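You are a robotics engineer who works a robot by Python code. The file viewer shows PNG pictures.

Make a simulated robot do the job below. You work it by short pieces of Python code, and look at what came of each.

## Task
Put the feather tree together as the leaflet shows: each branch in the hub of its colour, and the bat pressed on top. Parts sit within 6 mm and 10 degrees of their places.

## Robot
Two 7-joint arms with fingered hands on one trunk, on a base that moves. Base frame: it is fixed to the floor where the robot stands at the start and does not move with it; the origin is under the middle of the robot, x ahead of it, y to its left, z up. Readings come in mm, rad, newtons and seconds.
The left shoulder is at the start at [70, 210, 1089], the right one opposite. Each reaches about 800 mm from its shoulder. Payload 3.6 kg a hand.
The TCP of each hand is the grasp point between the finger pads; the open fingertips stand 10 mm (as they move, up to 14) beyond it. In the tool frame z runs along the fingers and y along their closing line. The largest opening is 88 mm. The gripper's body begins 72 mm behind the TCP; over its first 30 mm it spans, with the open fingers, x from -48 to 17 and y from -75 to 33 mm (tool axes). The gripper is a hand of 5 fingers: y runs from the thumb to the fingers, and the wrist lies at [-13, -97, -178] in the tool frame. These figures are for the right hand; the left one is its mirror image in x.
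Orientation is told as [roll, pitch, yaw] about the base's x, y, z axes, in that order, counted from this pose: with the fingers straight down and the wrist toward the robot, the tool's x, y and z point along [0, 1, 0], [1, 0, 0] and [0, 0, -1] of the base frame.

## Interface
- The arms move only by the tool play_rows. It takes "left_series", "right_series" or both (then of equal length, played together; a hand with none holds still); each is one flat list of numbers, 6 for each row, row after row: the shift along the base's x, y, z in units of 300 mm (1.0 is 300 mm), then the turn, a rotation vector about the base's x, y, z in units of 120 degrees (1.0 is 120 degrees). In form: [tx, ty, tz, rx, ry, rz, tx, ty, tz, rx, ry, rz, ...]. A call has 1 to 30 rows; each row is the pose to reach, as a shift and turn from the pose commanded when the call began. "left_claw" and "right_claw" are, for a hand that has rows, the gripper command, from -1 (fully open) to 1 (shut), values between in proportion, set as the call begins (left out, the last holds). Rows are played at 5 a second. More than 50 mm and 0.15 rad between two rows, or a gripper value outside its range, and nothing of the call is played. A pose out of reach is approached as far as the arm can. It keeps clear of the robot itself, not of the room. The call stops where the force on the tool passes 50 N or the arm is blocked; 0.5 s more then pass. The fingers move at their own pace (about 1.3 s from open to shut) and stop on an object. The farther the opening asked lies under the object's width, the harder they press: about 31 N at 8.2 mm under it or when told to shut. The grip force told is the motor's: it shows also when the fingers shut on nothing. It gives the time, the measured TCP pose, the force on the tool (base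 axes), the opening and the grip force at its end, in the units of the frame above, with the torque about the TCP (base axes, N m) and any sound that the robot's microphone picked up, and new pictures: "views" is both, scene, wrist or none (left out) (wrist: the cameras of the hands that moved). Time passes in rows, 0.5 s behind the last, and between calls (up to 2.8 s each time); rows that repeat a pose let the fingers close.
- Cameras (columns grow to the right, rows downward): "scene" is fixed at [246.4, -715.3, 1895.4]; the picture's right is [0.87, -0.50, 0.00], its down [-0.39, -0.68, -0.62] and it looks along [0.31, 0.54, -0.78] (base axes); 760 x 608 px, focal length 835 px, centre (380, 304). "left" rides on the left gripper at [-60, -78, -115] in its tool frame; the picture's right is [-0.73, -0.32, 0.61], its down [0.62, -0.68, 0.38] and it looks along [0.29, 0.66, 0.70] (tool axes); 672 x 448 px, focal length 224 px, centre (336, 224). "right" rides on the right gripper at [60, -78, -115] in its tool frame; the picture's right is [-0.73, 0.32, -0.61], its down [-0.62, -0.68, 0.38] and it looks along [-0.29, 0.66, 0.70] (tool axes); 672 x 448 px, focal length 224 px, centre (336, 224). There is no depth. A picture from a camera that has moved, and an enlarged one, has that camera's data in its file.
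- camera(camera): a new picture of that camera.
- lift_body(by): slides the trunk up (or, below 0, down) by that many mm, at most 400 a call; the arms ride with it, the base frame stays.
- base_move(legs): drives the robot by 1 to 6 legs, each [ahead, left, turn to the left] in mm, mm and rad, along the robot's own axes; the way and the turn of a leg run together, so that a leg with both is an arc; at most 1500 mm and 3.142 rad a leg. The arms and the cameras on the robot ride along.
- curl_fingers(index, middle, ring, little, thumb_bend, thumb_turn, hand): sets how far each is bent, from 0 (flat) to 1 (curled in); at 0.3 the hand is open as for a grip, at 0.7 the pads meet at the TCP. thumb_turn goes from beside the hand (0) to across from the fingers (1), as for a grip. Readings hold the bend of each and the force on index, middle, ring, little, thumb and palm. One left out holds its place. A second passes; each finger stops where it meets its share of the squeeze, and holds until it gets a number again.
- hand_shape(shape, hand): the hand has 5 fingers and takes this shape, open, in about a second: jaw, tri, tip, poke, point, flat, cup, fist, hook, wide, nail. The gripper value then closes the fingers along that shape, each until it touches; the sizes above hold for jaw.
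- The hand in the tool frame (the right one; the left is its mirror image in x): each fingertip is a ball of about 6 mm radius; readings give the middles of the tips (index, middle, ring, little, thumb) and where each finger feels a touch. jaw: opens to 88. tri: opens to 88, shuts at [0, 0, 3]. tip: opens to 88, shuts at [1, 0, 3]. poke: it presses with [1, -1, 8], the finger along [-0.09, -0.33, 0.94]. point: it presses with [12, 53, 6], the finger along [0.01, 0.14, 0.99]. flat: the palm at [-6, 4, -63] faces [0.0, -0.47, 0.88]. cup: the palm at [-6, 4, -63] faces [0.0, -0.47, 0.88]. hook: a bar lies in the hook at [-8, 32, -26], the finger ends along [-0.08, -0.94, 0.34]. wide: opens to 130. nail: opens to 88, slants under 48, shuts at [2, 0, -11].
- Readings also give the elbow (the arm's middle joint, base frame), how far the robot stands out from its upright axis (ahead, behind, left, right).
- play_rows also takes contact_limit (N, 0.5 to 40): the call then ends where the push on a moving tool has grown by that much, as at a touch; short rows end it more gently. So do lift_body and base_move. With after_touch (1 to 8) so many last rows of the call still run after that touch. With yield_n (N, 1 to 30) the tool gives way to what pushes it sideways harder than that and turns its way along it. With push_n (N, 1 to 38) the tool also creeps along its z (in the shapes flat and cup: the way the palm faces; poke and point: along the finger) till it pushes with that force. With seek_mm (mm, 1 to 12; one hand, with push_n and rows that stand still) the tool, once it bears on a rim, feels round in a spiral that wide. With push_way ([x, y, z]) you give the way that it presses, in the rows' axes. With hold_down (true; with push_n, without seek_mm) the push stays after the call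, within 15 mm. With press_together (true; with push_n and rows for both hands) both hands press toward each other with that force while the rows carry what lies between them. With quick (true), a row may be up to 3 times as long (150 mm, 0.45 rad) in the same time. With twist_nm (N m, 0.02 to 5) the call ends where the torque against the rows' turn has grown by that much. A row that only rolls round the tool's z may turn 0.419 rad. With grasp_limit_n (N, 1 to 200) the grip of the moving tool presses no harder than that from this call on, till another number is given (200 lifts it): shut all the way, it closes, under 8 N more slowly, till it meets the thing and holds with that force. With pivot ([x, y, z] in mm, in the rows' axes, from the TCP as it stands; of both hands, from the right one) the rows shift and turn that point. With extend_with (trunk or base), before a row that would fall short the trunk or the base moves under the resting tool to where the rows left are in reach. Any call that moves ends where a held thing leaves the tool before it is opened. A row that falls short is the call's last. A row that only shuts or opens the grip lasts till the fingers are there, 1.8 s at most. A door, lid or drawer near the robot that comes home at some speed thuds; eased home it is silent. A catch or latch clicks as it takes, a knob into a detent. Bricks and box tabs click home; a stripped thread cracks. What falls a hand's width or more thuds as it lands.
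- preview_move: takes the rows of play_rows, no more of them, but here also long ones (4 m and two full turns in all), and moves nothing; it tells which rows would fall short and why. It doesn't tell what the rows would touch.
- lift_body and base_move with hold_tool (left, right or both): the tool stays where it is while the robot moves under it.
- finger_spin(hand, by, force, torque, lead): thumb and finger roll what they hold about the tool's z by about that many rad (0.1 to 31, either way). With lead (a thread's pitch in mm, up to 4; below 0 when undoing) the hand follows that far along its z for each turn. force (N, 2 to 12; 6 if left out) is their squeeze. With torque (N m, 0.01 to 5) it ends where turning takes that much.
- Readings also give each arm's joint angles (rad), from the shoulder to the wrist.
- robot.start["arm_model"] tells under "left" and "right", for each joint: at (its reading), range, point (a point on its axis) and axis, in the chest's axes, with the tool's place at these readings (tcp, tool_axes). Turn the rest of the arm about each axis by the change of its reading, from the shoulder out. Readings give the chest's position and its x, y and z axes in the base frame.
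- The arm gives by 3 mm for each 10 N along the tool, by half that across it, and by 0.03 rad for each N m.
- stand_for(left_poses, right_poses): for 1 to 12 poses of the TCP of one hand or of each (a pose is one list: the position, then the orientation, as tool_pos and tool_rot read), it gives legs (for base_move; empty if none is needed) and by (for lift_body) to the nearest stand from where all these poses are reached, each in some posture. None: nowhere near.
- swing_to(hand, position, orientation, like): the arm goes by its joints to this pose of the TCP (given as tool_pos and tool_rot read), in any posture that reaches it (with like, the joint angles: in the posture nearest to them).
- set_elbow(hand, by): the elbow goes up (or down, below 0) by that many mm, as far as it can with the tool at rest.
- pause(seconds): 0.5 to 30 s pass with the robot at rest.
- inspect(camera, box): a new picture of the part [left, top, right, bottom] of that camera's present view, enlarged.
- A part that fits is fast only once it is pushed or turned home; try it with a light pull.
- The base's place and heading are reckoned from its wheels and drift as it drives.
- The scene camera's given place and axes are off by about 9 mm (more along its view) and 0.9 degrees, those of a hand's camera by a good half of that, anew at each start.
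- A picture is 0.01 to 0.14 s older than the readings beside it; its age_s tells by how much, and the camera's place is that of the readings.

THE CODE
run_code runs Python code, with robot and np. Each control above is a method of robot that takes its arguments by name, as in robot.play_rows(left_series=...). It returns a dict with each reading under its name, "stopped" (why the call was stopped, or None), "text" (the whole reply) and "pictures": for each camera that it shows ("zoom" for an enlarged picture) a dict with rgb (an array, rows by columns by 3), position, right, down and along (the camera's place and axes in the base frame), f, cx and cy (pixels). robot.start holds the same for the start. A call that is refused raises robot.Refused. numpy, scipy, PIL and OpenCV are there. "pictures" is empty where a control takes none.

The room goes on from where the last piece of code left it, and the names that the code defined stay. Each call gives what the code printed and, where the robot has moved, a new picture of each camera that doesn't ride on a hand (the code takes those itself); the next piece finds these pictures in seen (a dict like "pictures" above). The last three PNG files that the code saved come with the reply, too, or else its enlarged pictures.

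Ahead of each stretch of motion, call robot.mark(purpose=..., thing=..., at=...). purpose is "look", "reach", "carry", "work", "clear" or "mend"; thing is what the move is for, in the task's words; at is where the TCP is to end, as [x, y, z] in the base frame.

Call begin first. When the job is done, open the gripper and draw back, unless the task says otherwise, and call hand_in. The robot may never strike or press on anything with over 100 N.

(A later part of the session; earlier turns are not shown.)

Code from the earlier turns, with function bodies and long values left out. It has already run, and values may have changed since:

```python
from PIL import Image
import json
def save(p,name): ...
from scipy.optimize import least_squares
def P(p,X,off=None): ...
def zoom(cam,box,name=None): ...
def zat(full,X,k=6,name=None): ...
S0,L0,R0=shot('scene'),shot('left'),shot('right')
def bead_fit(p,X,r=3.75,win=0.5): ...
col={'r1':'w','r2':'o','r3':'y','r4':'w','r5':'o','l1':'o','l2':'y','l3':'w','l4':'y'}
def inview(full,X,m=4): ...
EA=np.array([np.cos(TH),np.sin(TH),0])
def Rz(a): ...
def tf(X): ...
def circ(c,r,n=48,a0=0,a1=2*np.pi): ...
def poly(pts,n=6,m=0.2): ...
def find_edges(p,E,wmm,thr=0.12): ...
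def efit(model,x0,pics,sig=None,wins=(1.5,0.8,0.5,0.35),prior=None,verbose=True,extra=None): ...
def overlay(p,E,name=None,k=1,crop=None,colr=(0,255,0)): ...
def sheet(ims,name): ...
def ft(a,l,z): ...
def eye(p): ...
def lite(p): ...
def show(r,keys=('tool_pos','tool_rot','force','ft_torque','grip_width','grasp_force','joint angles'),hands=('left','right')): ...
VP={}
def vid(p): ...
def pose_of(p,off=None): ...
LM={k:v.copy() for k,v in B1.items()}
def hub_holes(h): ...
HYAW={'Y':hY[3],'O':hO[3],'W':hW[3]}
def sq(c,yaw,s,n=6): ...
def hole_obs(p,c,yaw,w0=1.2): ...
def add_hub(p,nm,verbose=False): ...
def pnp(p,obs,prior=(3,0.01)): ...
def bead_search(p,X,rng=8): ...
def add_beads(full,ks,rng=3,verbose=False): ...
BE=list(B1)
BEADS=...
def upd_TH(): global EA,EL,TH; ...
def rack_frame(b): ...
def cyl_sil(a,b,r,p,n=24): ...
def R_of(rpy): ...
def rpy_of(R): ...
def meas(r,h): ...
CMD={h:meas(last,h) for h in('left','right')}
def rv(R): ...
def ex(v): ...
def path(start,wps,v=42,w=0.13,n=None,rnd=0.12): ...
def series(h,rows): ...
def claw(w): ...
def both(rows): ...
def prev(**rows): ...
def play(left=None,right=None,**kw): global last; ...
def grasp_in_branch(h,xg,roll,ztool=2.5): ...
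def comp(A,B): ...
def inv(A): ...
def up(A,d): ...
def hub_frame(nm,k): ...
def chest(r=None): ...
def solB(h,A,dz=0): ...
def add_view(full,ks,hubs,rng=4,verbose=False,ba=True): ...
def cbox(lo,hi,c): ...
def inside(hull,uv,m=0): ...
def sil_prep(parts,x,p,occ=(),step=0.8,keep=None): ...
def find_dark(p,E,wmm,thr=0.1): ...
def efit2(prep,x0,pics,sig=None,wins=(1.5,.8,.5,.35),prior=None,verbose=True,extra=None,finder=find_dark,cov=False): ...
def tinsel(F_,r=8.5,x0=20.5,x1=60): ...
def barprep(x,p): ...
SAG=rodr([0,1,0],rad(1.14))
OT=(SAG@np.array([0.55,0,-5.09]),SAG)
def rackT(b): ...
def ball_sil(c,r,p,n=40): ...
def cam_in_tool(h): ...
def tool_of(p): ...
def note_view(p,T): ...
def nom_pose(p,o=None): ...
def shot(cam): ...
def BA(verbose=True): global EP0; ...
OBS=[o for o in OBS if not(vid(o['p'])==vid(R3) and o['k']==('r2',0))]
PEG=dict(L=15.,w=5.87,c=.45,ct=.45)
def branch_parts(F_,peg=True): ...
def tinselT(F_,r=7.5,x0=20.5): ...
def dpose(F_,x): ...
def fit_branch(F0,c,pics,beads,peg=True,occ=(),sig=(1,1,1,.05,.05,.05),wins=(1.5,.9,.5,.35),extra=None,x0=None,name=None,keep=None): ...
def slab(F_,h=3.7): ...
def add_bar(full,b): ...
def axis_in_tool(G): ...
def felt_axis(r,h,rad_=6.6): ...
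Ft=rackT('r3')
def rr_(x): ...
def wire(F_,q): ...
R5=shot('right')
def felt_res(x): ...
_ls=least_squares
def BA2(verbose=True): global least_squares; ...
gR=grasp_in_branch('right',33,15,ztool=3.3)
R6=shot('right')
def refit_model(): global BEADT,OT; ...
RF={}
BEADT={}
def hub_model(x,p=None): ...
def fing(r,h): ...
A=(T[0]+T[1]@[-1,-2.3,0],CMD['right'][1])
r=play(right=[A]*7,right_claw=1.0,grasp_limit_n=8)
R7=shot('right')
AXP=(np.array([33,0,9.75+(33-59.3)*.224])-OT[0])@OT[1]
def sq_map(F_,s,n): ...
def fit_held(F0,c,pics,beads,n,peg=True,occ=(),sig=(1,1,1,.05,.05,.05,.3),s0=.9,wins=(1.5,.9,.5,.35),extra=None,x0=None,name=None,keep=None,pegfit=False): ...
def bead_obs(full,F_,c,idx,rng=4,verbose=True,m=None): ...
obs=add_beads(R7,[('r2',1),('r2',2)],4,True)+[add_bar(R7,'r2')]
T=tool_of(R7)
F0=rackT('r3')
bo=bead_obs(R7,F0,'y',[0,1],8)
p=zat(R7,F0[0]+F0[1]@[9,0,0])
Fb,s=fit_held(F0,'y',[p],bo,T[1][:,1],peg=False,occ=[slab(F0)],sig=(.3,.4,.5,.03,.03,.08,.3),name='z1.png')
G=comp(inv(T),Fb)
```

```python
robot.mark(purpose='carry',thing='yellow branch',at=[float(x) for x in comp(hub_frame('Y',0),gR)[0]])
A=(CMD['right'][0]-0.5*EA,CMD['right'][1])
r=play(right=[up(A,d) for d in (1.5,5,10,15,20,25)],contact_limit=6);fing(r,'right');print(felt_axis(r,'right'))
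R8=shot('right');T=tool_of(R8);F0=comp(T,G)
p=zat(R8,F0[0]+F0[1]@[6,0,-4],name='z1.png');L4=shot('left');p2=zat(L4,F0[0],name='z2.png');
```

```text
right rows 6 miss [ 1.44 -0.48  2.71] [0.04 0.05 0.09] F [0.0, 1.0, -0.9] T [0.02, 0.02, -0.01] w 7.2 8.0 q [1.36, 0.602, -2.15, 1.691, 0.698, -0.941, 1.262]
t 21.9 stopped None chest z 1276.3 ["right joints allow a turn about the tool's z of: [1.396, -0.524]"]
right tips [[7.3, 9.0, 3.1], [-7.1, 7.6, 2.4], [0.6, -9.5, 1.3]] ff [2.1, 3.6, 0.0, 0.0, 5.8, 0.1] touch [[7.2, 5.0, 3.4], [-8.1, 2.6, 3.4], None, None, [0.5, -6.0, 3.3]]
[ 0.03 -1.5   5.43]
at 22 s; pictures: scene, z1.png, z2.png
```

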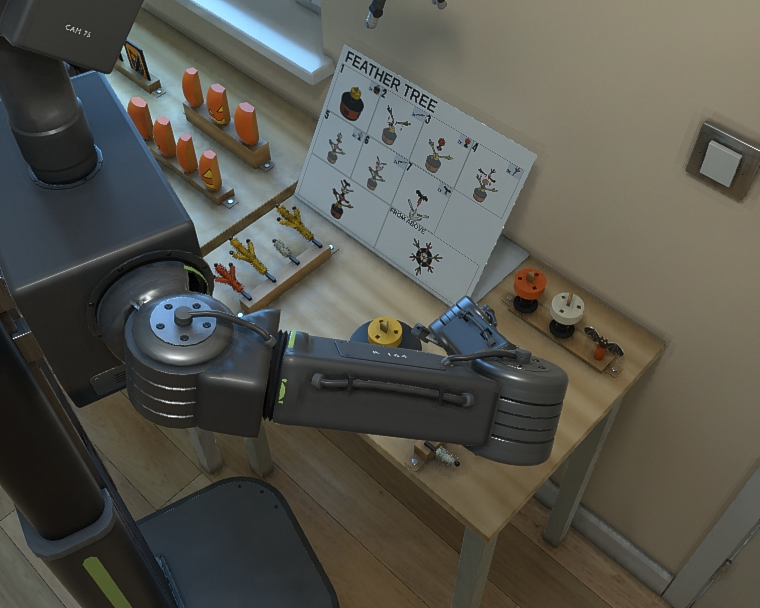

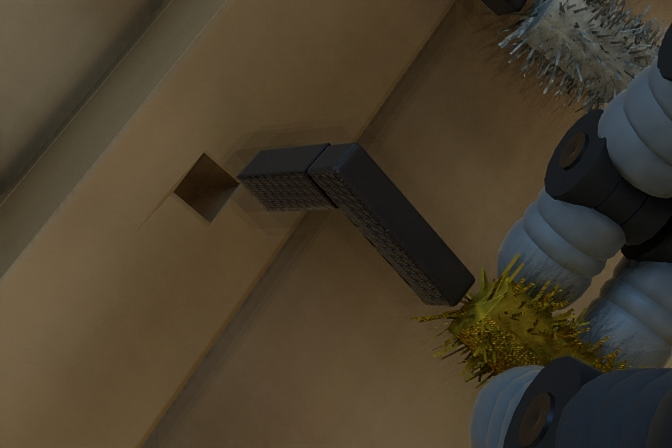

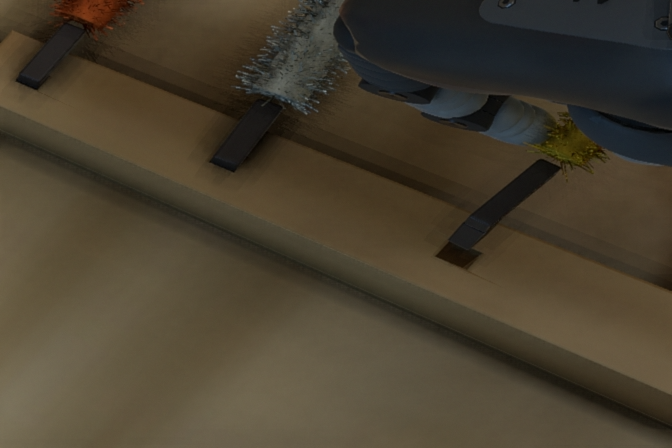

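```python
obs=add_beads(R8,[('r2',1),('r2',2)],4,True)+[add_bar(R8,'r2')];print(pnp(R8,obs,(.7,.001)));T=tool_of(R8);print('tool-cmd',T[0]-CMD['right'][0])
print(pnp(L4,add_beads(L4,[k for k in BE if k[0] in('l4','r5')],5)+[add_bar(L4,'r5')],(.7,.001)))
F0=comp(T,G);n=T[1][:,1]
bo=bead_obs(R8,F0,'y',[0,1],8,m=sq_map(F0,.75,n))
PEG.update(L=15,w=5.8,ct=.6,ch=1.0)
Fb,s=fit_held(F0,'y',[p,p2],bo,n,s0=.72,sig=(1,1,1,.08,.05,.05,.3,4,.3),name='z1.png',pegfit=True,wins=(2,1.4,.9,.5,.35))
G8=comp(inv(T),Fb);print(axis_in_tool(G8),PEG)
im=Image.fromarray((255*(p['rgb']/255.)**.6).astype('uint8')).crop((150,110,490,330)).resize((1360,880),Image.BICUBIC);im.save('z2.png')
```

```text
('r2', 1) 0.36 (array([ 0.44, -8.77]), np.float64(4.01), np.float64(0.78))
('r2', 2) 0.34 (array([-0.54, -6.81]), np.float64(4.03), np.float64(0.88))
right 67/68 med 0.03
(array([-0.67,  0.17,  0.93, -0.  ,  0.  ,  0.  ]), np.float64(0.14599898240547307))
tool-cmd [ 0.87 -0.73  2.03]
left 47/84 med 0.11
(array([ 0.08, -0.13, -0.16, -0.  , -0.  ,  0.  ]), np.float64(0.09533876964030696))
bead right 0 0.2 (array([-62.79,  13.12]), np.float64(3.81), np.float64(0.46))
bead right 1 0.21 (array([-11.18,   7.93]), np.float64(4.18), np.float64(0.56))
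right 58/110 med 0.18; left 24/121 med 0.98
d [-0.35  2.87  0.17] [-10.93   4.43  -6.1 ] s 0.765 [-2.7   0.23] +- [0.1  0.07 0.18] [1.24 0.24 0.37] [0.01 0.33 0.09] extra [ 3.52 -0.67 -4.84 -2.09]
[array([7.58, 1.21, 6.13]), array([0.45, 0.66, 6.7 ]), array([-6.68,  0.12,  7.28])] {'L': np.float64(12.300877771040472), 'w': np.float64(6.033403196525733), 'c': 0.45, 'ct': 0.6, 'ch': 1.0}
at 22 s; pictures: z1.png, z2.png
```

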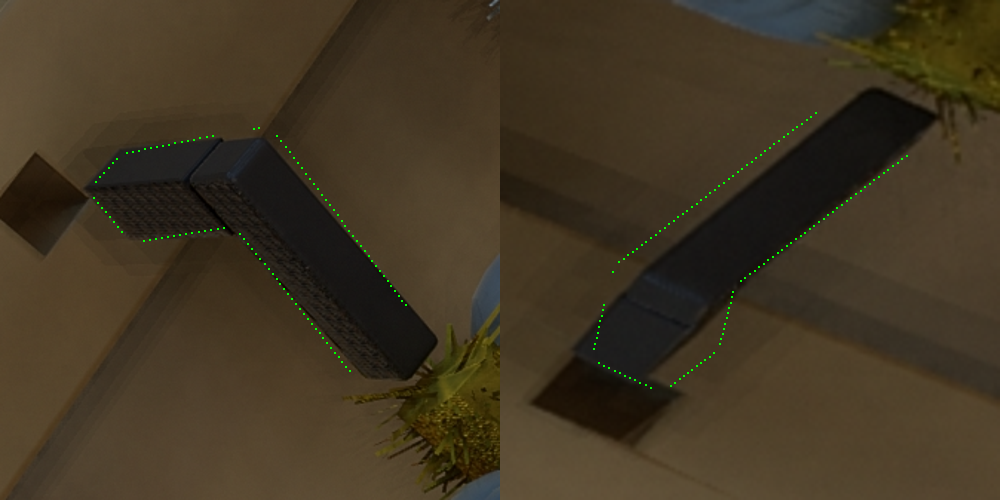

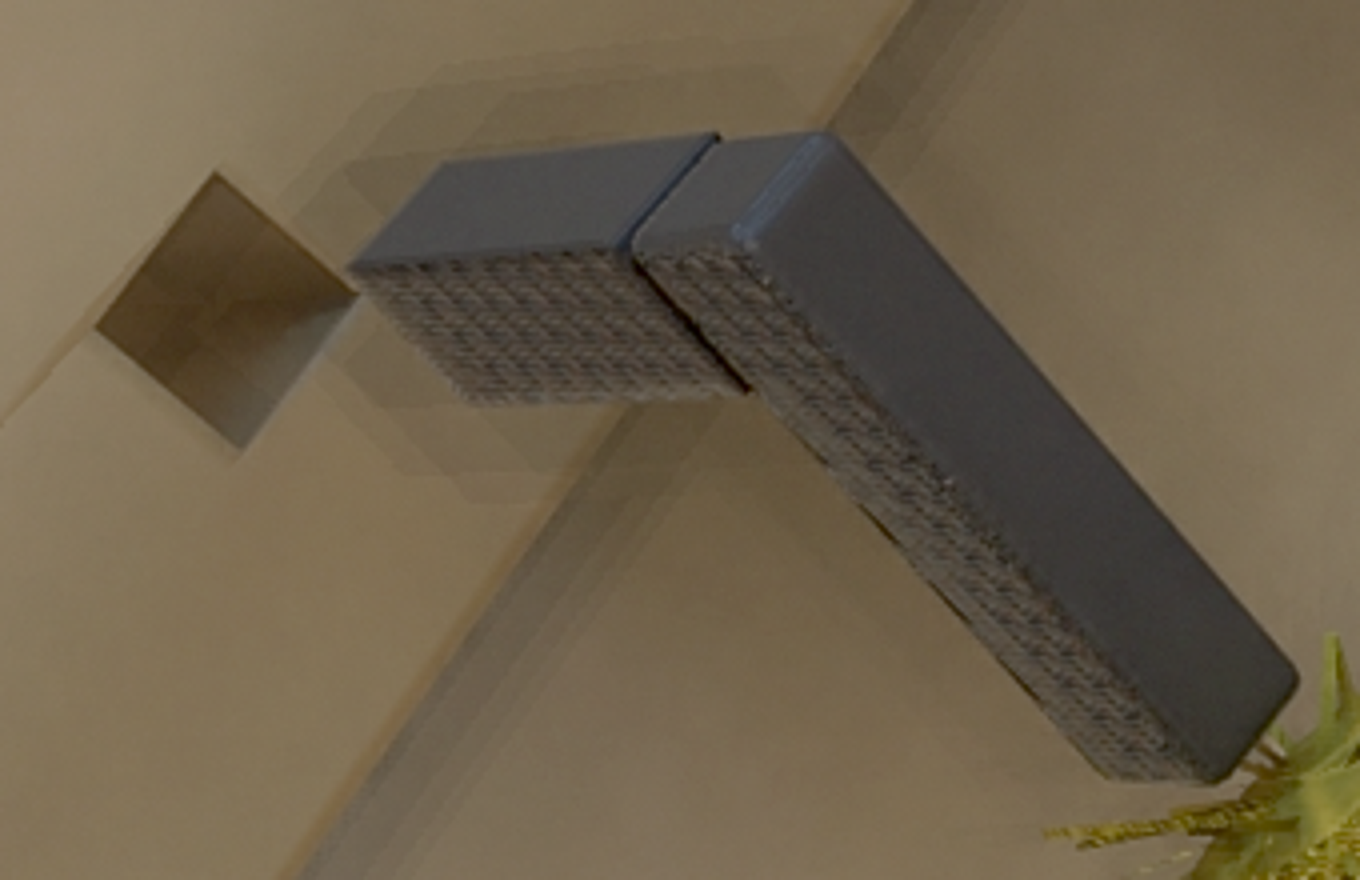

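```python
w=2.7;W=2.85
pr=[([-w,w,5.7],(825,133)),([-w,-w,5.7],(745,240)),([19.9,w,5.7],(1298,678)),([19.8,-w,5.6],(1218,783)),([19.8,-W,.2],(1108,778)),([-W,-W,.2],(637,255)),
    ([-W,W,-1],(443,163)),([-W,-W,-1],(349,266)),([W,-W,-1],(468,405)),([W,-W,-.01],(750,392)),([-W,-W,-.3],(618,250)),([-W,W,-.2],(715,132))]
pts=[(p,np.array(X,float),(150+a/4,110+b/4)) for X,(a,b) in pr]
pts+=[(p2,np.array(X,float),uv) for X,uv in [([19.9,w,5.7],(543,159)),([19.9,-w,5.7],(560.5,168)),([-w,w,5.7],(472,215)),([-w,-w,5.7],(491,226)),([-W,W,-1],(448,242.5)),([-W,-W,-1],(467,250.5))]]
pb=zat(R8,F0[0]+F0[1]@[95,-8,22],name='z3.png')
def rr_(x,free):
    F_=dpose(F0,x);nn=T[1]@[x[8]*free,1,x[9]*free];nn/=np.linalg.norm(nn);m=sq_map(F_,x[6],nn);o=[]
    for q,X,uv in pts:
        X=X.copy()
        if X[2]==-1:X[2]=-x[7]
        o.append((P(q,m(F_[0]+F_[1]@X))-uv)*np.linalg.norm(F_[0]-eye(q))/q['f'])
    return np.r_[np.concatenate(o),x[8:]*.3]
for free in (0,1):
    s=least_squares(rr_,np.r_[np.zeros(6),.7,13,0,0],args=(free,));print(s.x[:3],np.degrees(s.x[3:6]),s.x[6:],np.std(s.fun));print(s.fun)
    F8=dpose(F0,s.x);G8=comp(inv(T),F8);print(axis_in_tool(G8),np.degrees(rv(rackT('r3')[1].T@F8[1])))
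    nn=T[1]@[s.x[8]*free,1,s.x[9]*free];nn/=np.linalg.norm(nn);m=sq_map(F8,s.x[6],nn);print([P(pb,m(F8[0]+F8[1]@X)) for X in BEADT['y']])
```

```text
[0.02 2.95 0.9 ] [ 2.95  2.3  -4.27] [ 0.69 15.58  0.    0.  ] 0.28541313726116146
[ 0.7   0.4   0.13  0.14  0.35  0.48 -0.03  0.16 -0.17  0.15 -0.12 -0.17  0.06  0.18 -0.11 -0.08 -0.06 -0.29  0.08 -0.04  0.15 -0.01  0.4   0.48 -0.54 -0.19
  0.12  0.18  0.05  0.68 -0.26  0.24  0.18 -0.56 -0.05  0.57  0.    0.  ]
[array([7.15, 0.07, 4.94]), array([ 0.02, -0.65,  5.34]), array([-7.1 , -1.37,  5.75])] [ 2.53  1.63 -5.92]
[array([411.48, 248.  ]), array([254.31, 239.43]), array([372.88,  65.68])]
[-0.    1.86  1.01] [ 3.77  2.39 -2.22] [ 0.65 15.2  -0.08  0.03] 0.25399654414227024
[ 0.53  0.36  0.19  0.25  0.25  0.47  0.07  0.26 -0.1   0.22 -0.08 -0.09 -0.03  0.    0.04 -0.11  0.09 -0.32  0.13  0.03  0.19  0.06  0.2   0.41 -0.46  0.04
  0.27 -0.07 -0.08  0.91 -0.33 -0.03  0.1  -0.24 -0.05  0.38 -0.02  0.01]
[array([ 7.1 , -0.22,  4.94]), array([-0.05, -0.72,  5.3 ]), array([-7.2 , -1.22,  5.66])] [ 3.35  1.71 -3.87]
[array([415.63, 251.42]), array([260.46, 242.35]), array([373.6 ,  66.76])]
at 22 s; pictures: z3.png
```

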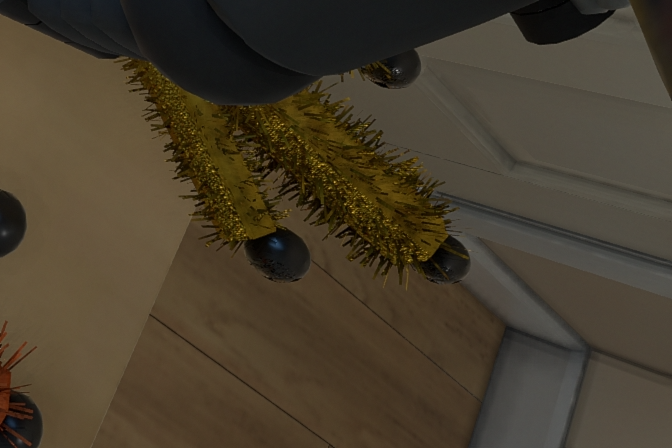

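```python
BOXP=[round(float(x)) for x in (P(R8,F0[0]+F0[1]@[6,0,-4])[0]-56,P(R8,F0[0]+F0[1]@[6,0,-4])[1]-37.3)];BOXP+=[BOXP[0]+112,BOXP[1]+75]
a1=zoom('right',BOXP);BOXB=[350,280,462,355];b1=zoom('right',BOXB)
r=robot.pause(seconds=1.5);last=r;show(r,keys=('tool_pos','force','grip_width','grasp_force'),hands=('right',));fing(r,'right')
a2=zoom('right',BOXP);b2=zoom('right',BOXB)
def anag(a,b):
    A=a['rgb'].astype(float).mean(2);B=b['rgb'].astype(float).mean(2);return Image.fromarray((255*(np.stack([A,B,B],-1)/255)**.55).astype('uint8'))
sheet([anag(a1,a2),anag(b1,b2)],'z1.png')
```

```text
t 23.4 stopped: None | chest [236.8, -49.7, 1276.3] [228.0, -46.9, 0.003]
  right tool_pos [715.0, -222.8, 825.3]; force [0.1, 0.3, 0.6]; grip_width 6.7; grasp_force 7.9
right tips [[7.0, 7.9, 2.4], [-7.1, 7.6, 2.4], [-0.1, -11.6, 2.3]] ff [1.8, 3.9, 0.0, 0.0, 5.8, 0.0] touch [[7.4, 4.0, 3.4], [-7.5, 2.9, 4.2], None, None, [0.3, -5.8, 3.7]]
at 23 s; pictures: scene, z1.png
```

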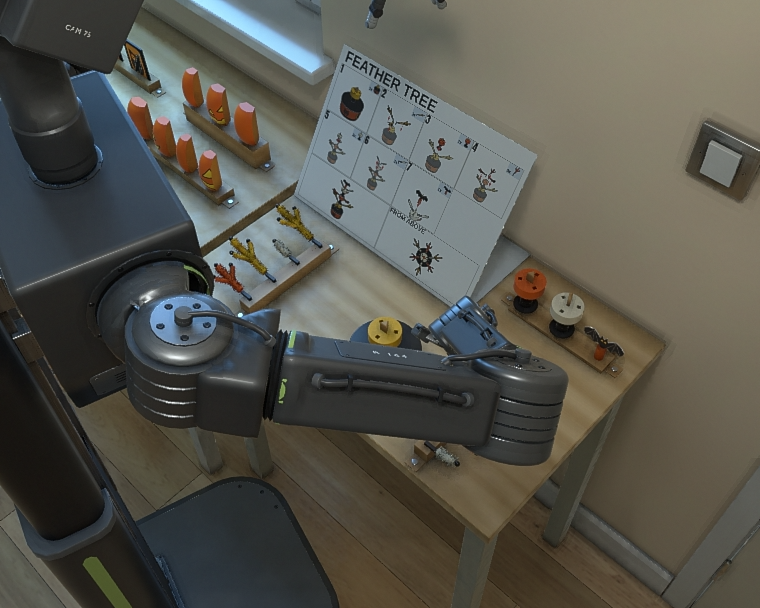

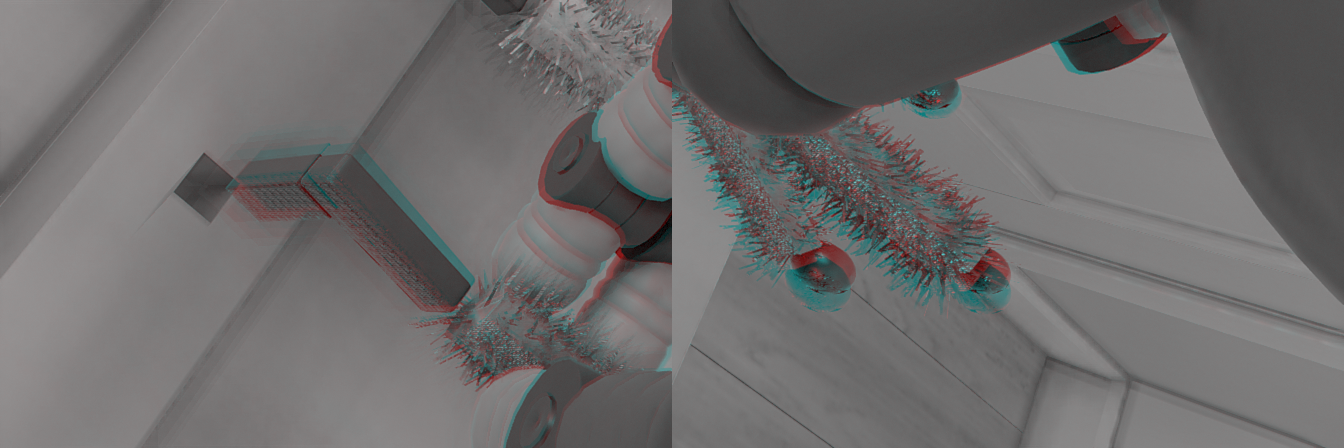

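```python
def hubT(nm,k):return LM[nm,k].copy(),Rz(HYAW[nm]+k*2*np.pi/3)
def mixR(Ra,Rb,u):return ex(rv(Rb@Ra.T)*u)@Ra
G=(G8[0],mixR(G8[1],G[1],0.4));Gi=inv(G)
F_s=comp(CMD['right'],G);F_e=up(hubT('Y',0),24);cY=LM['Y','c']
wp=[(np.array([688,-160,885.]),mixR(F_s[1],F_e[1],.25)),(np.array([622,-92,903.]),mixR(F_s[1],F_e[1],.85)),F_e]
rows=path(CMD['right'],[comp(w_,Gi) for w_ in wp],v=30,w=.11);print(len(rows),F_s[0],F_e[0],rows[-1][0],np.degrees(rpy_of(rows[-1][1])))
prev(right=rows);print(solB('right',rows[-1]))
```

```text
16 [ 705.36 -191.83  809.95] [614.64 -62.82 887.61] [585.56 -74.   901.36] [-15.06  16.35 -72.36]
every row is in reach
right fingertips at the last pose, as now bent (base frame): [[593.0, -79.0, 896.0], [581.0, -83.0, 900.0], [584.0, -89.0, 960.0], [577.0, -93.0, 967.0], [582.0, -64.0, 904.0]]
(np.float64(0.21359701324735658), array([ 1.73, -0.04, -2.35,  1.77,  1.76, -1.18,  2.78]), array([ 372.42, -177.72,   29.75]))
at 23 s; pictures: scene
```

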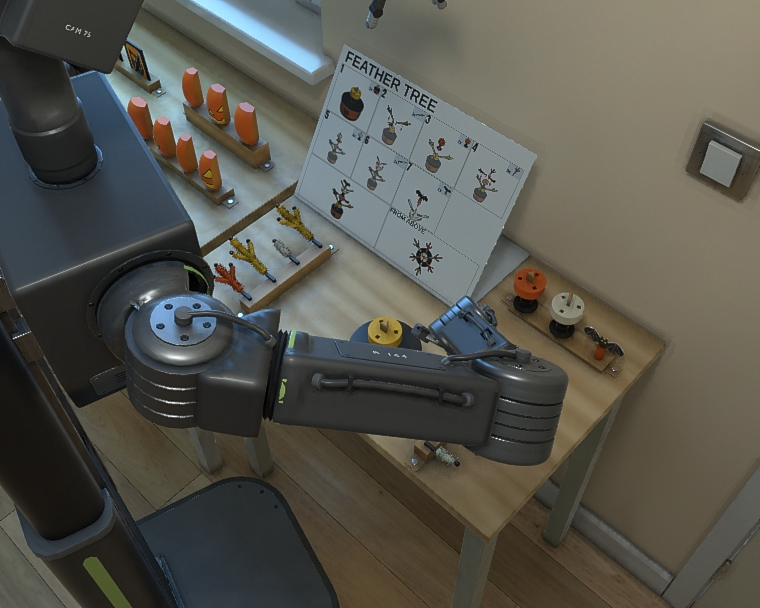

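```python
r=play(right=rows,right_claw=1.0,grasp_limit_n=4.5);fing(r,'right')
R9=shot('right');T=tool_of(R9);F0=comp(T,G)
p=zat(R9,F0[0]+F0[1]@[4,0,-8],name='z1.png');save(R9,'z2.png');L5=shot('left');p2=zat(L5,F0[0],name='z3.png');
```

```text
right rows 16 miss [ 0.94 -0.7   0.64] [-0.11  0.09 -0.03] F [-1.2, -0.2, -1.3] T [-0.02, 0.0, -0.02] w 7.9 4.6 q [1.6, 0.07, -2.211, 1.77, 1.616, -1.347, 2.803]
t 27.8 stopped None chest z 1282.3 ["right joints allow a turn about the tool's z of: [0.873, -6.283]"]
right tips [[6.7, 9.2, 3.0], [-7.5, 6.4, 2.4], [-0.1, -11.6, 2.3]] ff [0.8, 2.2, 0.1, 0.0, 3.0, 0.0] touch [[7.2, 3.9, 4.2], [-7.2, 3.0, 3.2], None, None, [-1.1, -6.9, 3.1]]
at 28 s; pictures: scene, z1.png, z2.png, z3.png
```

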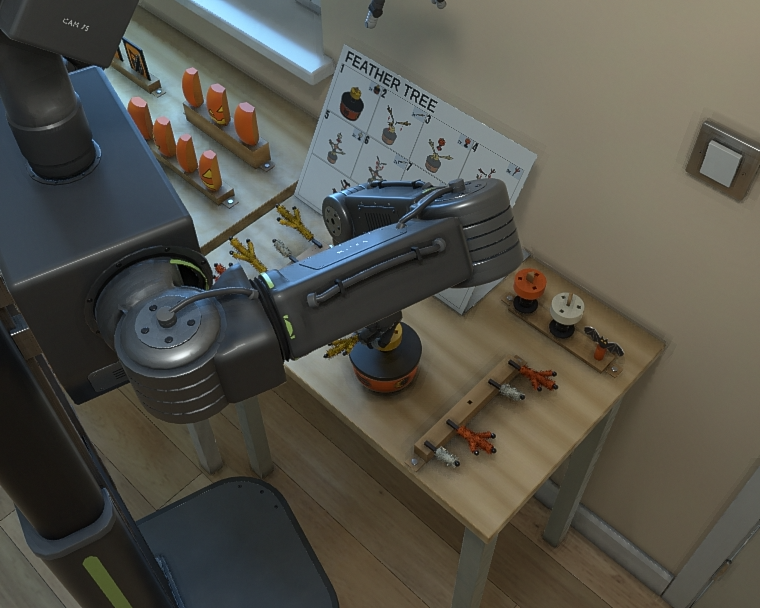

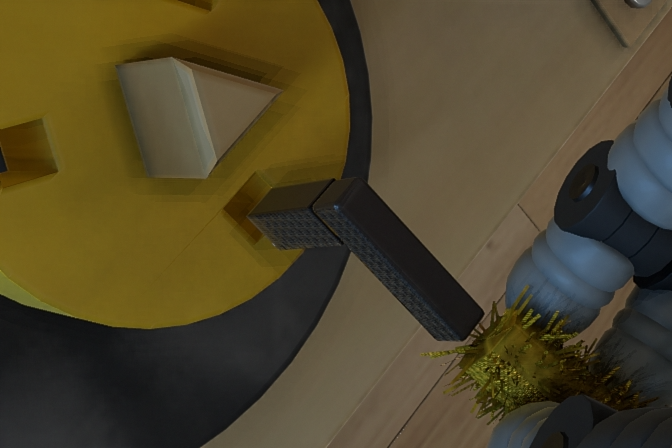

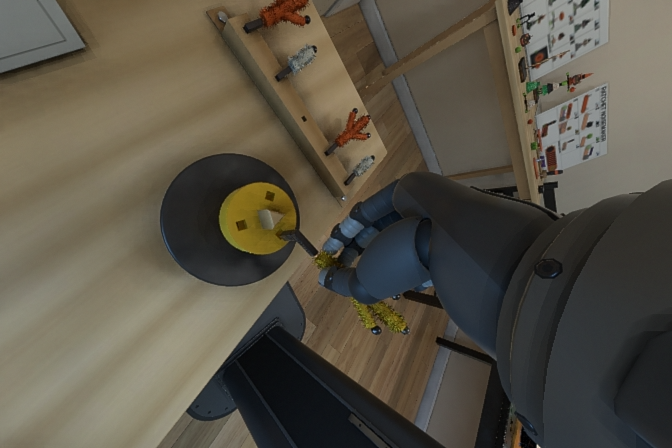

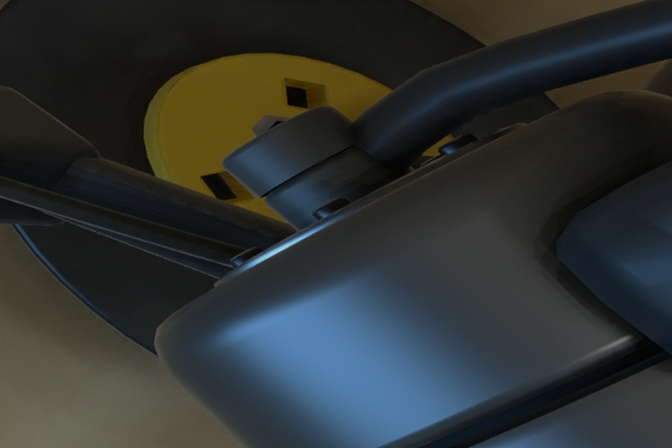

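```python
print([l for l in last['text'].split('\n') if 'allow' in l])
add_view(R9,[k for k in BE if k[0] in('r1','r2','r5')],'',rng=4,verbose=True,ba=False)
ph=zat(R9,LM['Y','c'],k=4.5)
hx=efit(hub_model,[*LM['Y','c'],HYAW['Y'],26,17,6.4],[ph],sig=np.array([3,3,.3,.05,.3,.2,.4]));print(hx,hx[:3]-LM['Y','c'],np.degrees(hx[3]-HYAW['Y']))
overlay(ph,hub_model(hx),'z1.png',k=1.5)
S2=shot('scene');ps=zat(S2,F0[0]+F0[1]@[25,0,0],name='z2.png')
```

```text
["right joints allow a turn about the tool's z of: [0.873, -6.283]"]
('r1', 0) 0.27 (array([0.91, 4.56]), np.float64(4.03), np.float64(0.71))
('r2', 0) 0.25 (array([1.65, 6.04]), np.float64(4.0), np.float64(0.68))
('r2', 1) 0.3 (array([1.38, 5.22]), np.float64(4.02), np.float64(0.82))
('r2', 2) 0.33 (array([2.16, 6.36]), np.float64(4.01), np.float64(0.83))
('r5', 1) 0.33 (array([ 4.15, 11.81]), np.float64(4.03), np.float64(0.78))
pnp 5 (array([ 0.72,  0.77,  1.33,  0.  , -0.  , -0.  ]), np.float64(0.09432267780999838))
right 118/132 med 0.03
[630.78 -57.69 863.66   3.46  26.04  17.05   6.39] [-0.   -0.23  0.02] 0.024478570130248546
at 28 s; pictures: z1.png, z2.png
```

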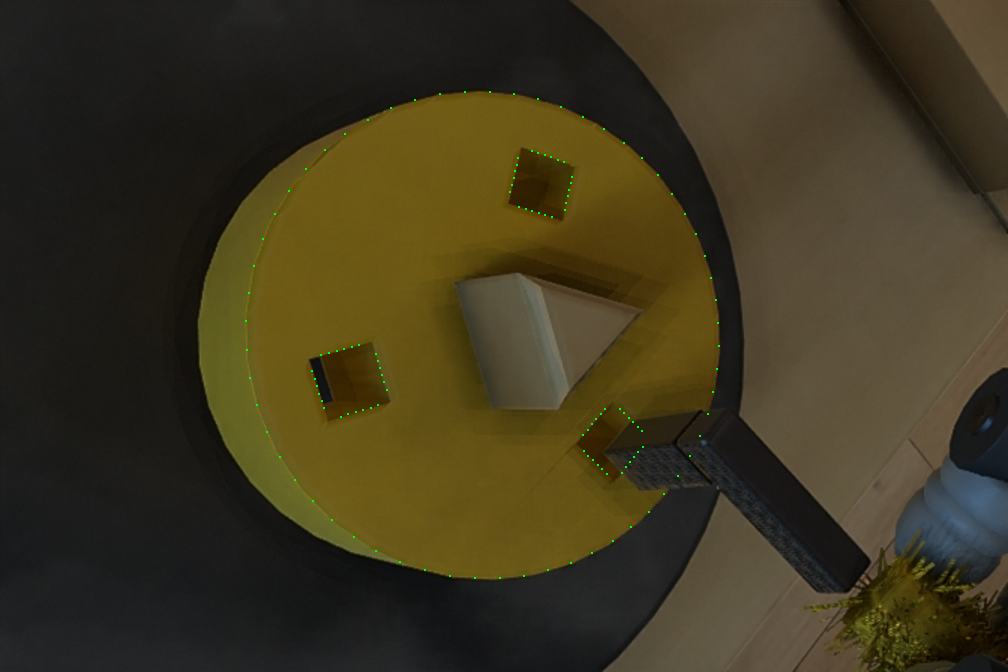

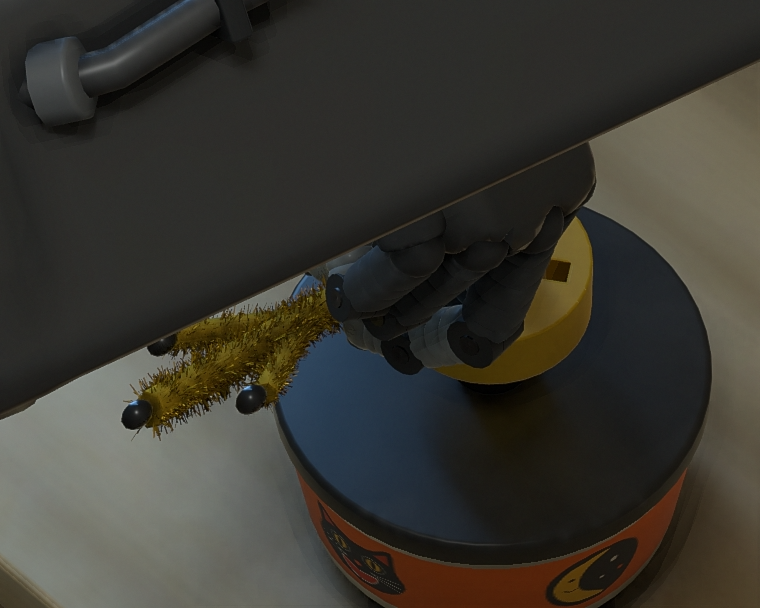

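```python
add_hub(ph,'Y');BA2(False)
PEG.update(L=15.2,w=5.85,ct=.3,ch=.3,c=.3)
TW={c:[np.array([1,0,.245])]+[np.array([.82,sg*.54,.22]) for sg in(-1,1)] for c in 'woy'}
class Held:
    def __init__(s,F0,c,n0,s0):s.F0,s.c,s.n0,s.s0=F0,c,n0,s0;s.e1=np.cross(n0,F0[1][:,2]);s.e1/=np.linalg.norm(s.e1);s.e2=np.cross(s.e1,n0)
    def maps(s,x):
        F_=dpose(s.F0,x);n=s.n0+x[7]*s.e1+x[8]*s.e2;n=n/np.linalg.norm(n);k=s.s0+x[6];c=F_[0]+F_[1]@AXP
        return F_,(lambda V:V+np.multiply.outer((V-c)@n,n)*(k-1)),(lambda V:V+np.multiply.outer((V-c)@n,n)*(1/k-1))
    def parts(s,x,peg=True):
        if len(x)>9:PEG['L']=15.2+x[9]
        F_,m,_=s.maps(x);return [m(v) for v in branch_parts(F_,peg)]
    def bead(s,x,p,i,n=28):
        F_,m,mi=s.maps(x);c=F_[0]+F_[1]@BEADT[s.c][i];e=mi(eye(p))-c;D=np.linalg.norm(e);e/=D
        d=F_[1]@TW[s.c][i];d=d-e*(e@d);d/=np.linalg.norm(d);b=np.cross(e,d);t=np.linspace(-1.9,1.9,n)[:,None];r=3.96
        X=c+r*(r/D*e+np.cos(t)*d+np.sin(t)*b);Tg=-np.sin(t)*d+np.cos(t)*b;Xm=m(X);return np.stack([Xm,m(X+Tg)-Xm],1)
    def prep(s,x,p):
        fs=[]
        for it in p['use']:
            if it in('L','bar'):fs.append(sil_prep(lambda x:s.parts(x,it=='L'),x,p,occ=[tinselT(dpose(s.F0,x),6.5,21)]+list(p.get('occ',[])),step=.5))
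            else:fs.append(lambda x,it=it:s.bead(x,p,it))
        return lambda x:np.concatenate([f(x) for f in fs])
    def fit(s,pics,x0=None,sig=(2,2,2,.15,.1,.15,.3,.05,.05),wins=(1.2,.8,.5,.35),name=None,extra=None):
        x0=np.zeros(len(sig)) if x0 is None else np.array(x0,float)
        x,sd_=efit2(s.prep,x0,pics,sig=np.array(sig),wins=wins,prior=np.zeros(len(sig)),cov=True,extra=extra);s.x=x;s.F=dpose(s.F0,x)
        print('d',x[:3],np.degrees(x[3:6]),'s',round(s.s0+x[6],3),x[7:],'+-',sd_[:3],np.degrees(sd_[3:6]),sd_[6:])
        if name:sheet([overlay(p,s.prep(x,p)(x),crop=1.4).resize((420,420)) for p in pics],name)
        return s.F
    def init(s,pts,sig=(2,2,2,.15,.1,.15,.3,.03,.03)):
        def r(x):
            F_,m,_=s.maps(x);return np.concatenate([(P(q,m(F_[0]+F_[1]@np.array(X,float)))-uv)*np.linalg.norm(F_[0]-eye(q))/q['f']/.3 for q,X,uv in pts]+[x/np.array(sig)])
        o=_ls(r,np.zeros(9),loss='soft_l1');print('init',o.x[:3],np.degrees(o.x[3:6]),o.x[6:],np.abs(o.fun[:-9]).max()*.3);return o.x
T=tool_of(R9);F0=comp(T,G);H_=Held(F0,'y',T[1][:,1],.72)
pb=zat(R9,F0[0]+F0[1]@[95,-5,24],name='z2.png')
print([P(pb,H_.maps(np.zeros(9))[1](F0[0]+F0[1]@X)) for X in BEADT['y']],[P(ps,H_.maps(np.zeros(9))[1](F0[0]+F0[1]@X)) for X in BEADT['y']])
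```

```text
[array([422.72, 239.02]), array([265.29, 243.14]), array([375.08,  52.32])] [array([148.01, 448.27]), array([172.32, 367.96]), array([258.65, 425.22])]
at 28 s; pictures: z2.png
```

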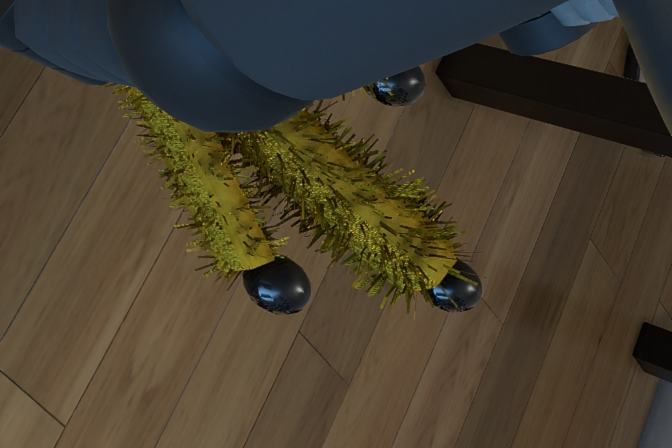

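```python
w=2.7;W=2.85
pts=[(pb,BEADT['y'][0],(455,286)),(pb,BEADT['y'][1],(277,284)),(pb,BEADT['y'][2],(395,83)),(ps,BEADT['y'][0],(136,414)),(ps,BEADT['y'][2],(251,399)),(ps,BEADT['y'][1],(161,342)),
 (p,[-w,w,5.7],(358,178)),(p,[19.9,w,5.7],(484,315)),(p,[19.8,-w,5.6],(463,341)),(p,[-W,-W,-15.2],(248,216)),(p,[W,-W,-15.2],(275,249)),(p,[-W,W,-15.2],(273,188))]
x0=H_.init(pts)
p['use']=['L'];pb['use']=[0,1];ps['use']=[0,2]
F9=H_.fit([p,pb,ps],np.r_[x0,0],sig=(2,2,2,.15,.1,.15,.3,.1,.1,1),name='z1.png')
def rel(nm,k,F_):
    D=comp(inv(hubT(nm,k)),F_);tip=D[0]+D[1]@[0,0,-PEG['L']];print('origin',D[0],'tip',tip,'rot',np.degrees(rv(D[1])));return D
rel('Y',0,F9);G9=comp(inv(T),F9);print(axis_in_tool(G9))
```

```text
init [ 0.37 -1.25 -1.27] [ 1.32 -4.34 -1.16] [0.02 0.09 0.01] 0.7392481469756975
right 102/113 med 0.02; right 40/56 med 0.11; scene 48/56 med 0.06
d [ 0.12 -1.33 -0.99] [-0.1  -3.99 -1.31] s 0.735 [ 0.1   0.02 -0.11] +- [0.19 0.12 0.43] [0.33 0.22 0.18] [0.   0.02 0.01 0.3 ]
origin [-1.48 -1.06 23.57] tip [-0.39 -1.08  8.52] rot [-0.03 -4.13 -1.24]
[array([ 7.47, -1.81,  4.04]), array([ 0.33, -2.48,  3.8 ]), array([-6.8 , -3.15,  3.57])]
at 28 s; pictures: z1.png
```

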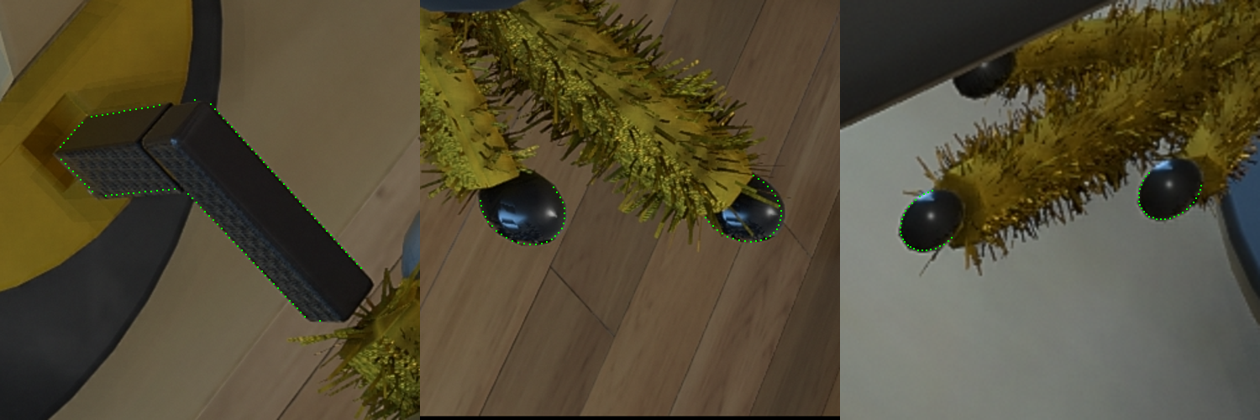

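```python
import os,glob
fs=sorted(glob.glob('/workdir/runs/start0/**/*zoom*.png',recursive=True));print(len(fs),fs[-1]);print(Image.open(fs[-1]).info)
```

```text
236 /workdir/runs/start0/pics/293_zoom.png
{}
at 28 s; pictures: none, as the robot has not moved
```

```python
print(sorted(os.listdir('/workdir/runs/start0'))[:30]);print(sorted(os.listdir('/workdir/runs/start0/pics'))[-12:])
```

```text
['.link', '.mark', '.new', '.shown', 'l.png', 'now.json', 'pics', 'printed.txt', 'r.png', 'z1.png', 'z2.png', 'z3.png']
['288_zoom.json', '288_zoom.png', '289_zoom.json', '289_zoom.png', '290_zoom.json', '290_zoom.png', '291_scene.json', '291_scene.png', '292_zoom.json', '292_zoom.png', '293_zoom.json', '293_zoom.png']
at 28 s; pictures: none, as the robot has not moved
```

```python
def load(f,cam):
    j=json.load(open(f[:-4]+'.json'));q={k:(np.array(v) if isinstance(v,list) else v) for k,v in j.items()};q['rgb']=np.array(Image.open(f).convert('RGB'));q['cam']=cam;return q
print(json.load(open(fs[-1][:-4]+'.json')))
cand=[f for f in fs if np.allclose(json.load(open(f[:-4]+'.json')).get('position',[0,0,0]),R5['position'],atol=.06)];print(cand,vid(R5) in VP)
sheet([Image.open(f).resize((336,224)) for f in cand[:5]],'z1.png');sheet([Image.open(f).resize((336,224)) for f in (cand[5:] or cand)],'z2.png')
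```

```text
{'position': [655.6, -1.1, 1014.2], 'right': [-0.3558, -0.6668, 0.6548], 'down': [-0.8847, 0.4661, -0.0061], 'along': [-0.3011, -0.5815, -0.7557], 'f': 1341.6, 'cx': 36.0, 'cy': -352.0, 'age_s': 0.038}
['/workdir/runs/start0/pics/225_zoom.png', '/workdir/runs/start0/pics/226_zoom.png'] False
at 28 s; pictures: z1.png, z2.png
```

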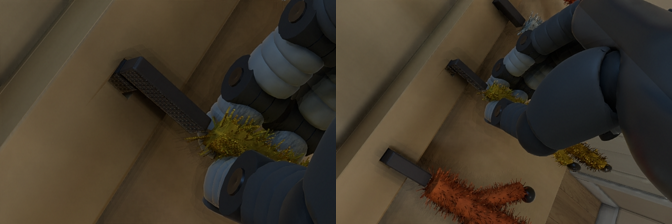

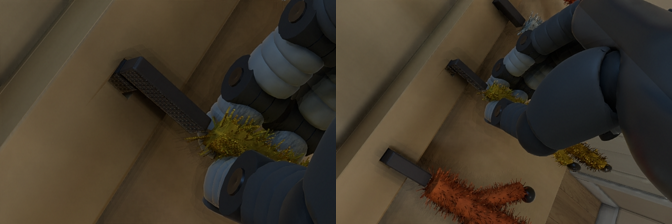

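```python
q6=load(cand[0],'right');q2=load(cand[1],'right');ql=load(cand[0].replace('225','228'),'left') if os.path.exists(cand[0].replace('225','228')) else None
print([f[-12:] for f in fs if 220<int(os.path.basename(f)[:3].strip('_'))<232])
obs=[]
for k in[('r2',2)]:
    Xs,sc=bead_search(q2,LM[k],5);f=bead_fit(q2,Xs,4,.3);obs.append((q2,LM[k],f[0]))
Fr=rackT('r2');prep=lambda x,p:sil_prep(lambda x:branch_parts(dpose(Fr,np.r_[x,0,0,0]),False),x,p,occ=[tinselT(Fr,6.5,22),slab(Fr)],step=.5)
x=efit2(prep,np.zeros(3),[q2],sig=np.array([2,2,.5]),wins=(2.5,1.5,.8,.4));X=Fr[0]+Fr[1]@[9,0,3];obs.append((q2,X,P(q2,X+Fr[1]@x)))
print(pnp(q2,obs,(1,.001)))
Ft=rackT('r3');T5=tool_of(q2);H5=Held(Ft,'y',T5[1][:,1],.55)
pts=[(q6,[-w,w,5.7],(283,113)),(q6,[-w,-w,5.7],(267,139)),(q6,[19.9,w,5.7],(423,239)),(q6,[19.8,-w,5.6],(411,264)),(q6,[19.8,-W,.2],(381,268)),(q6,[-W,-W,.2],(240,143)),(q2,BEADT['y'][0],(541,336)),(q2,BEADT['y'][1],(478,335))]
x0=H5.init(pts,sig=(.3,2,2,.03,.1,.1,.3,.05,.1));q6['use']=['bar'];q6['occ']=[slab(Ft,5)];q2['use']=[0,1]
F5=H5.fit([q6,q2],x0,sig=(.3,2,2,.03,.1,.1,.3,.05,.1),wins=(.8,.5,.35),name='z1.png');print(axis_in_tool(comp(inv(T5),F5)))
```

```text
['221_zoom.png', '222_zoom.png', '225_zoom.png', '226_zoom.png', '228_zoom.png']
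right 59/65 med 0.03
(array([ 0.27,  0.1 , -0.08,  0.  ,  0.  ,  0.  ]), np.float64(0.003886376812317849))
init [-0.04  0.38  0.04] [-1.28 -4.03  4.5 ] [-0.02  0.02  0.04] 0.3724970659206082
right 63/68 med 0.05; right 41/56 med 0.12
d [0.02 0.27 0.19] [-0.57 -3.07  5.41] s 0.495 [0.02 0.02] +- [0.28 0.78 0.62] [1.02 0.41 1.66] [0.03 0.03 0.02]
[array([ 7.38,  0.32, -4.32]), array([ 0.25,  0.85, -4.88]), array([-6.89,  1.38, -5.44])]
at 28 s; pictures: z1.png
```

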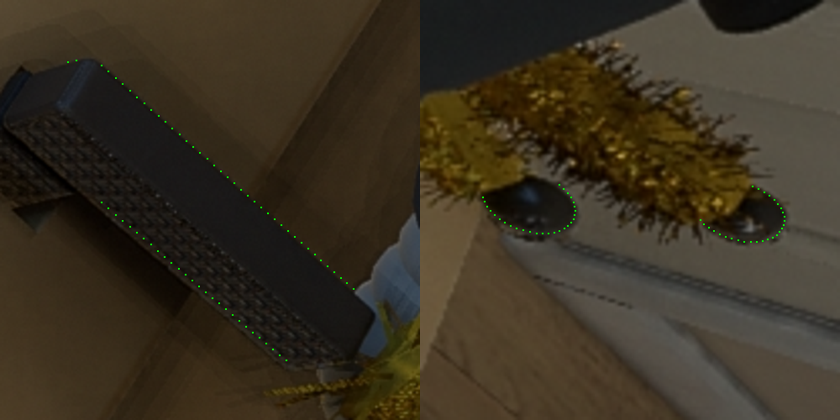

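```python
def corrected(h,T,F_now,F_want):
    Tn=comp(F_want,comp(inv(F_now),T));return CMD[h][0]+Tn[0]-T[0],Tn[1]@T[1].T@CMD[h][1]
PEG['L']=15.1
A=corrected('right',T,F9,up(hubT('Y',0),15.1+1.6));print(A[0]-CMD['right'][0])
Tprev=T;Cprev=CMD['right']
r=play(right=path(CMD['right'],[A],n=4));fing(r,'right')
def view_on_hub(full,nm,beads=(),name=None,skip=None):
    """solve this view's pose from the hub's rim and holes, with beads if given"""
    ph=zat(full,LM[nm,'c'],k=4.5);E=hub_model([*LM[nm,'c'],HYAW[nm],26.02,17.03,6.4])
    t0,R0_=nom_pose(full);obs=[]
    if beads:
        n0=len(OBS);obs=add_beads(full,beads,4);del OBS[n0:]
    c=LM[nm,'c'];mk=lambda x:(c+ex(x[3:])@(t0-c)+x[:3],ex(x[3:])@R0_);x=np.zeros(6);q=lite(ph)
    for w_ in (2.0,1.0,.5,.35):
        ph['pose']=mk(x);i,f,n,sc=find_edges(ph,E,w_)
        def r(x):
            ps_=mk(x);e=((P({**q,'pose':ps_},E[i,0])-f)*n).sum(1)/sc/.1;fsc=max(1,2.5*w_);e=np.sign(e)*np.sqrt(np.log1p((e/fsc)**2))*fsc*.5
            return np.concatenate([e,(ps_[0]-t0)/.8,x[3:]/.0012]+[(P({**lite(a),'pose':ps_},X)-uv)/.4 for a,X,uv in obs])
        s=_ls(r,x,x_scale='jac');x=s.x
    del ph['pose'];VP[vid(full)]=mk(x);print('view',mk(x)[0]-t0,np.degrees(x[3:]),'inl',int((np.abs(s.fun[:len(i)])<.6).sum()),'beads',len(obs))
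    if name:overlay(ph,E,name)
    return ph
def held_pics(full,F_,c,idx,scene=()):
    p=zat(full,F_[0]+F_[1]@[5,0,-4]);p['use']=['L'];out=[p]
    if idx:
        pb=zat(full,F_[0]+F_[1]@(BEADT[c][0]*.55+BEADT[c].mean(0)*.4));pb['use']=list(idx);out.append(pb)
    if scene:
        ps=zat(S0,F_[0]+F_[1]@[40,0,10]);ps['use']=list(scene);out.append(ps)
    return out
R10=shot('right');view_on_hub(R10,'Y',[('r2',1),('r2',2),('r5',1)]);T=tool_of(R10);print('moved-asked',(T[0]-Tprev[0])-(CMD['right'][0]-Cprev[0]))
F0=comp(T,G9);n_=T[1]@Tprev[1].T@(H_.n0+H_.x[7]*H_.e1+H_.x[8]*H_.e2);H_=Held(F0,'y',n_/np.linalg.norm(n_),.735)
pics=held_pics(R10,F0,'y',[0,1],[0,2]);F10=H_.fit(pics,name='z1.png',wins=(2,1.2,.8,.5,.35));rel('Y',0,F10);save(pics[0],'z2.png')
```

```text
[-1.73 -2.4  -9.14]
right rows 4 miss [1.46 0.3  1.68] [-0.23  0.1  -0.17] F [0.1, -0.9, -0.4] T [-0.01, -0.04, 0.02] w 4.9 4.3 q [1.613, 0.058, -2.257, 1.824, 1.531, -1.29, 2.89]
t 29.1 stopped None chest z 1282.5 ["right joints allow a turn about the tool's z of: [0.873, -6.283]"]
right tips [[7.1, 7.8, 3.5], [-8.0, 7.2, 2.7], [-1.1, -11.9, 3.5]] ff [1.1, 2.1, 0.1, 0.1, 3.3, 0.0] touch [[6.7, 4.0, 4.5], [-8.0, 3.3, 5.5], None, None, [-0.8, -7.5, 4.1]]
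view [-0.19 -0.07  0.13] [ 0.06 -0.06  0.01] inl 112 beads 3
moved-asked [-0.24 -0.21  0.35]
right 82/112 med 0.11; right 14/56 med 0.14; scene 20/56 med 0.20
d [-1.23 -1.75  3.35] [4.16 2.46 2.9 ] s 0.699 [ 0.04 -0.02] +- [0.17 0.22 0.62] [0.35 0.35 0.26] [0.01 0.02 0.01]
origin [-0.95 -1.5  20.38] tip [-1.61 -0.39  5.34] rot [4.25 2.42 2.71]
at 29 s; pictures: scene, z1.png, z2.png
```

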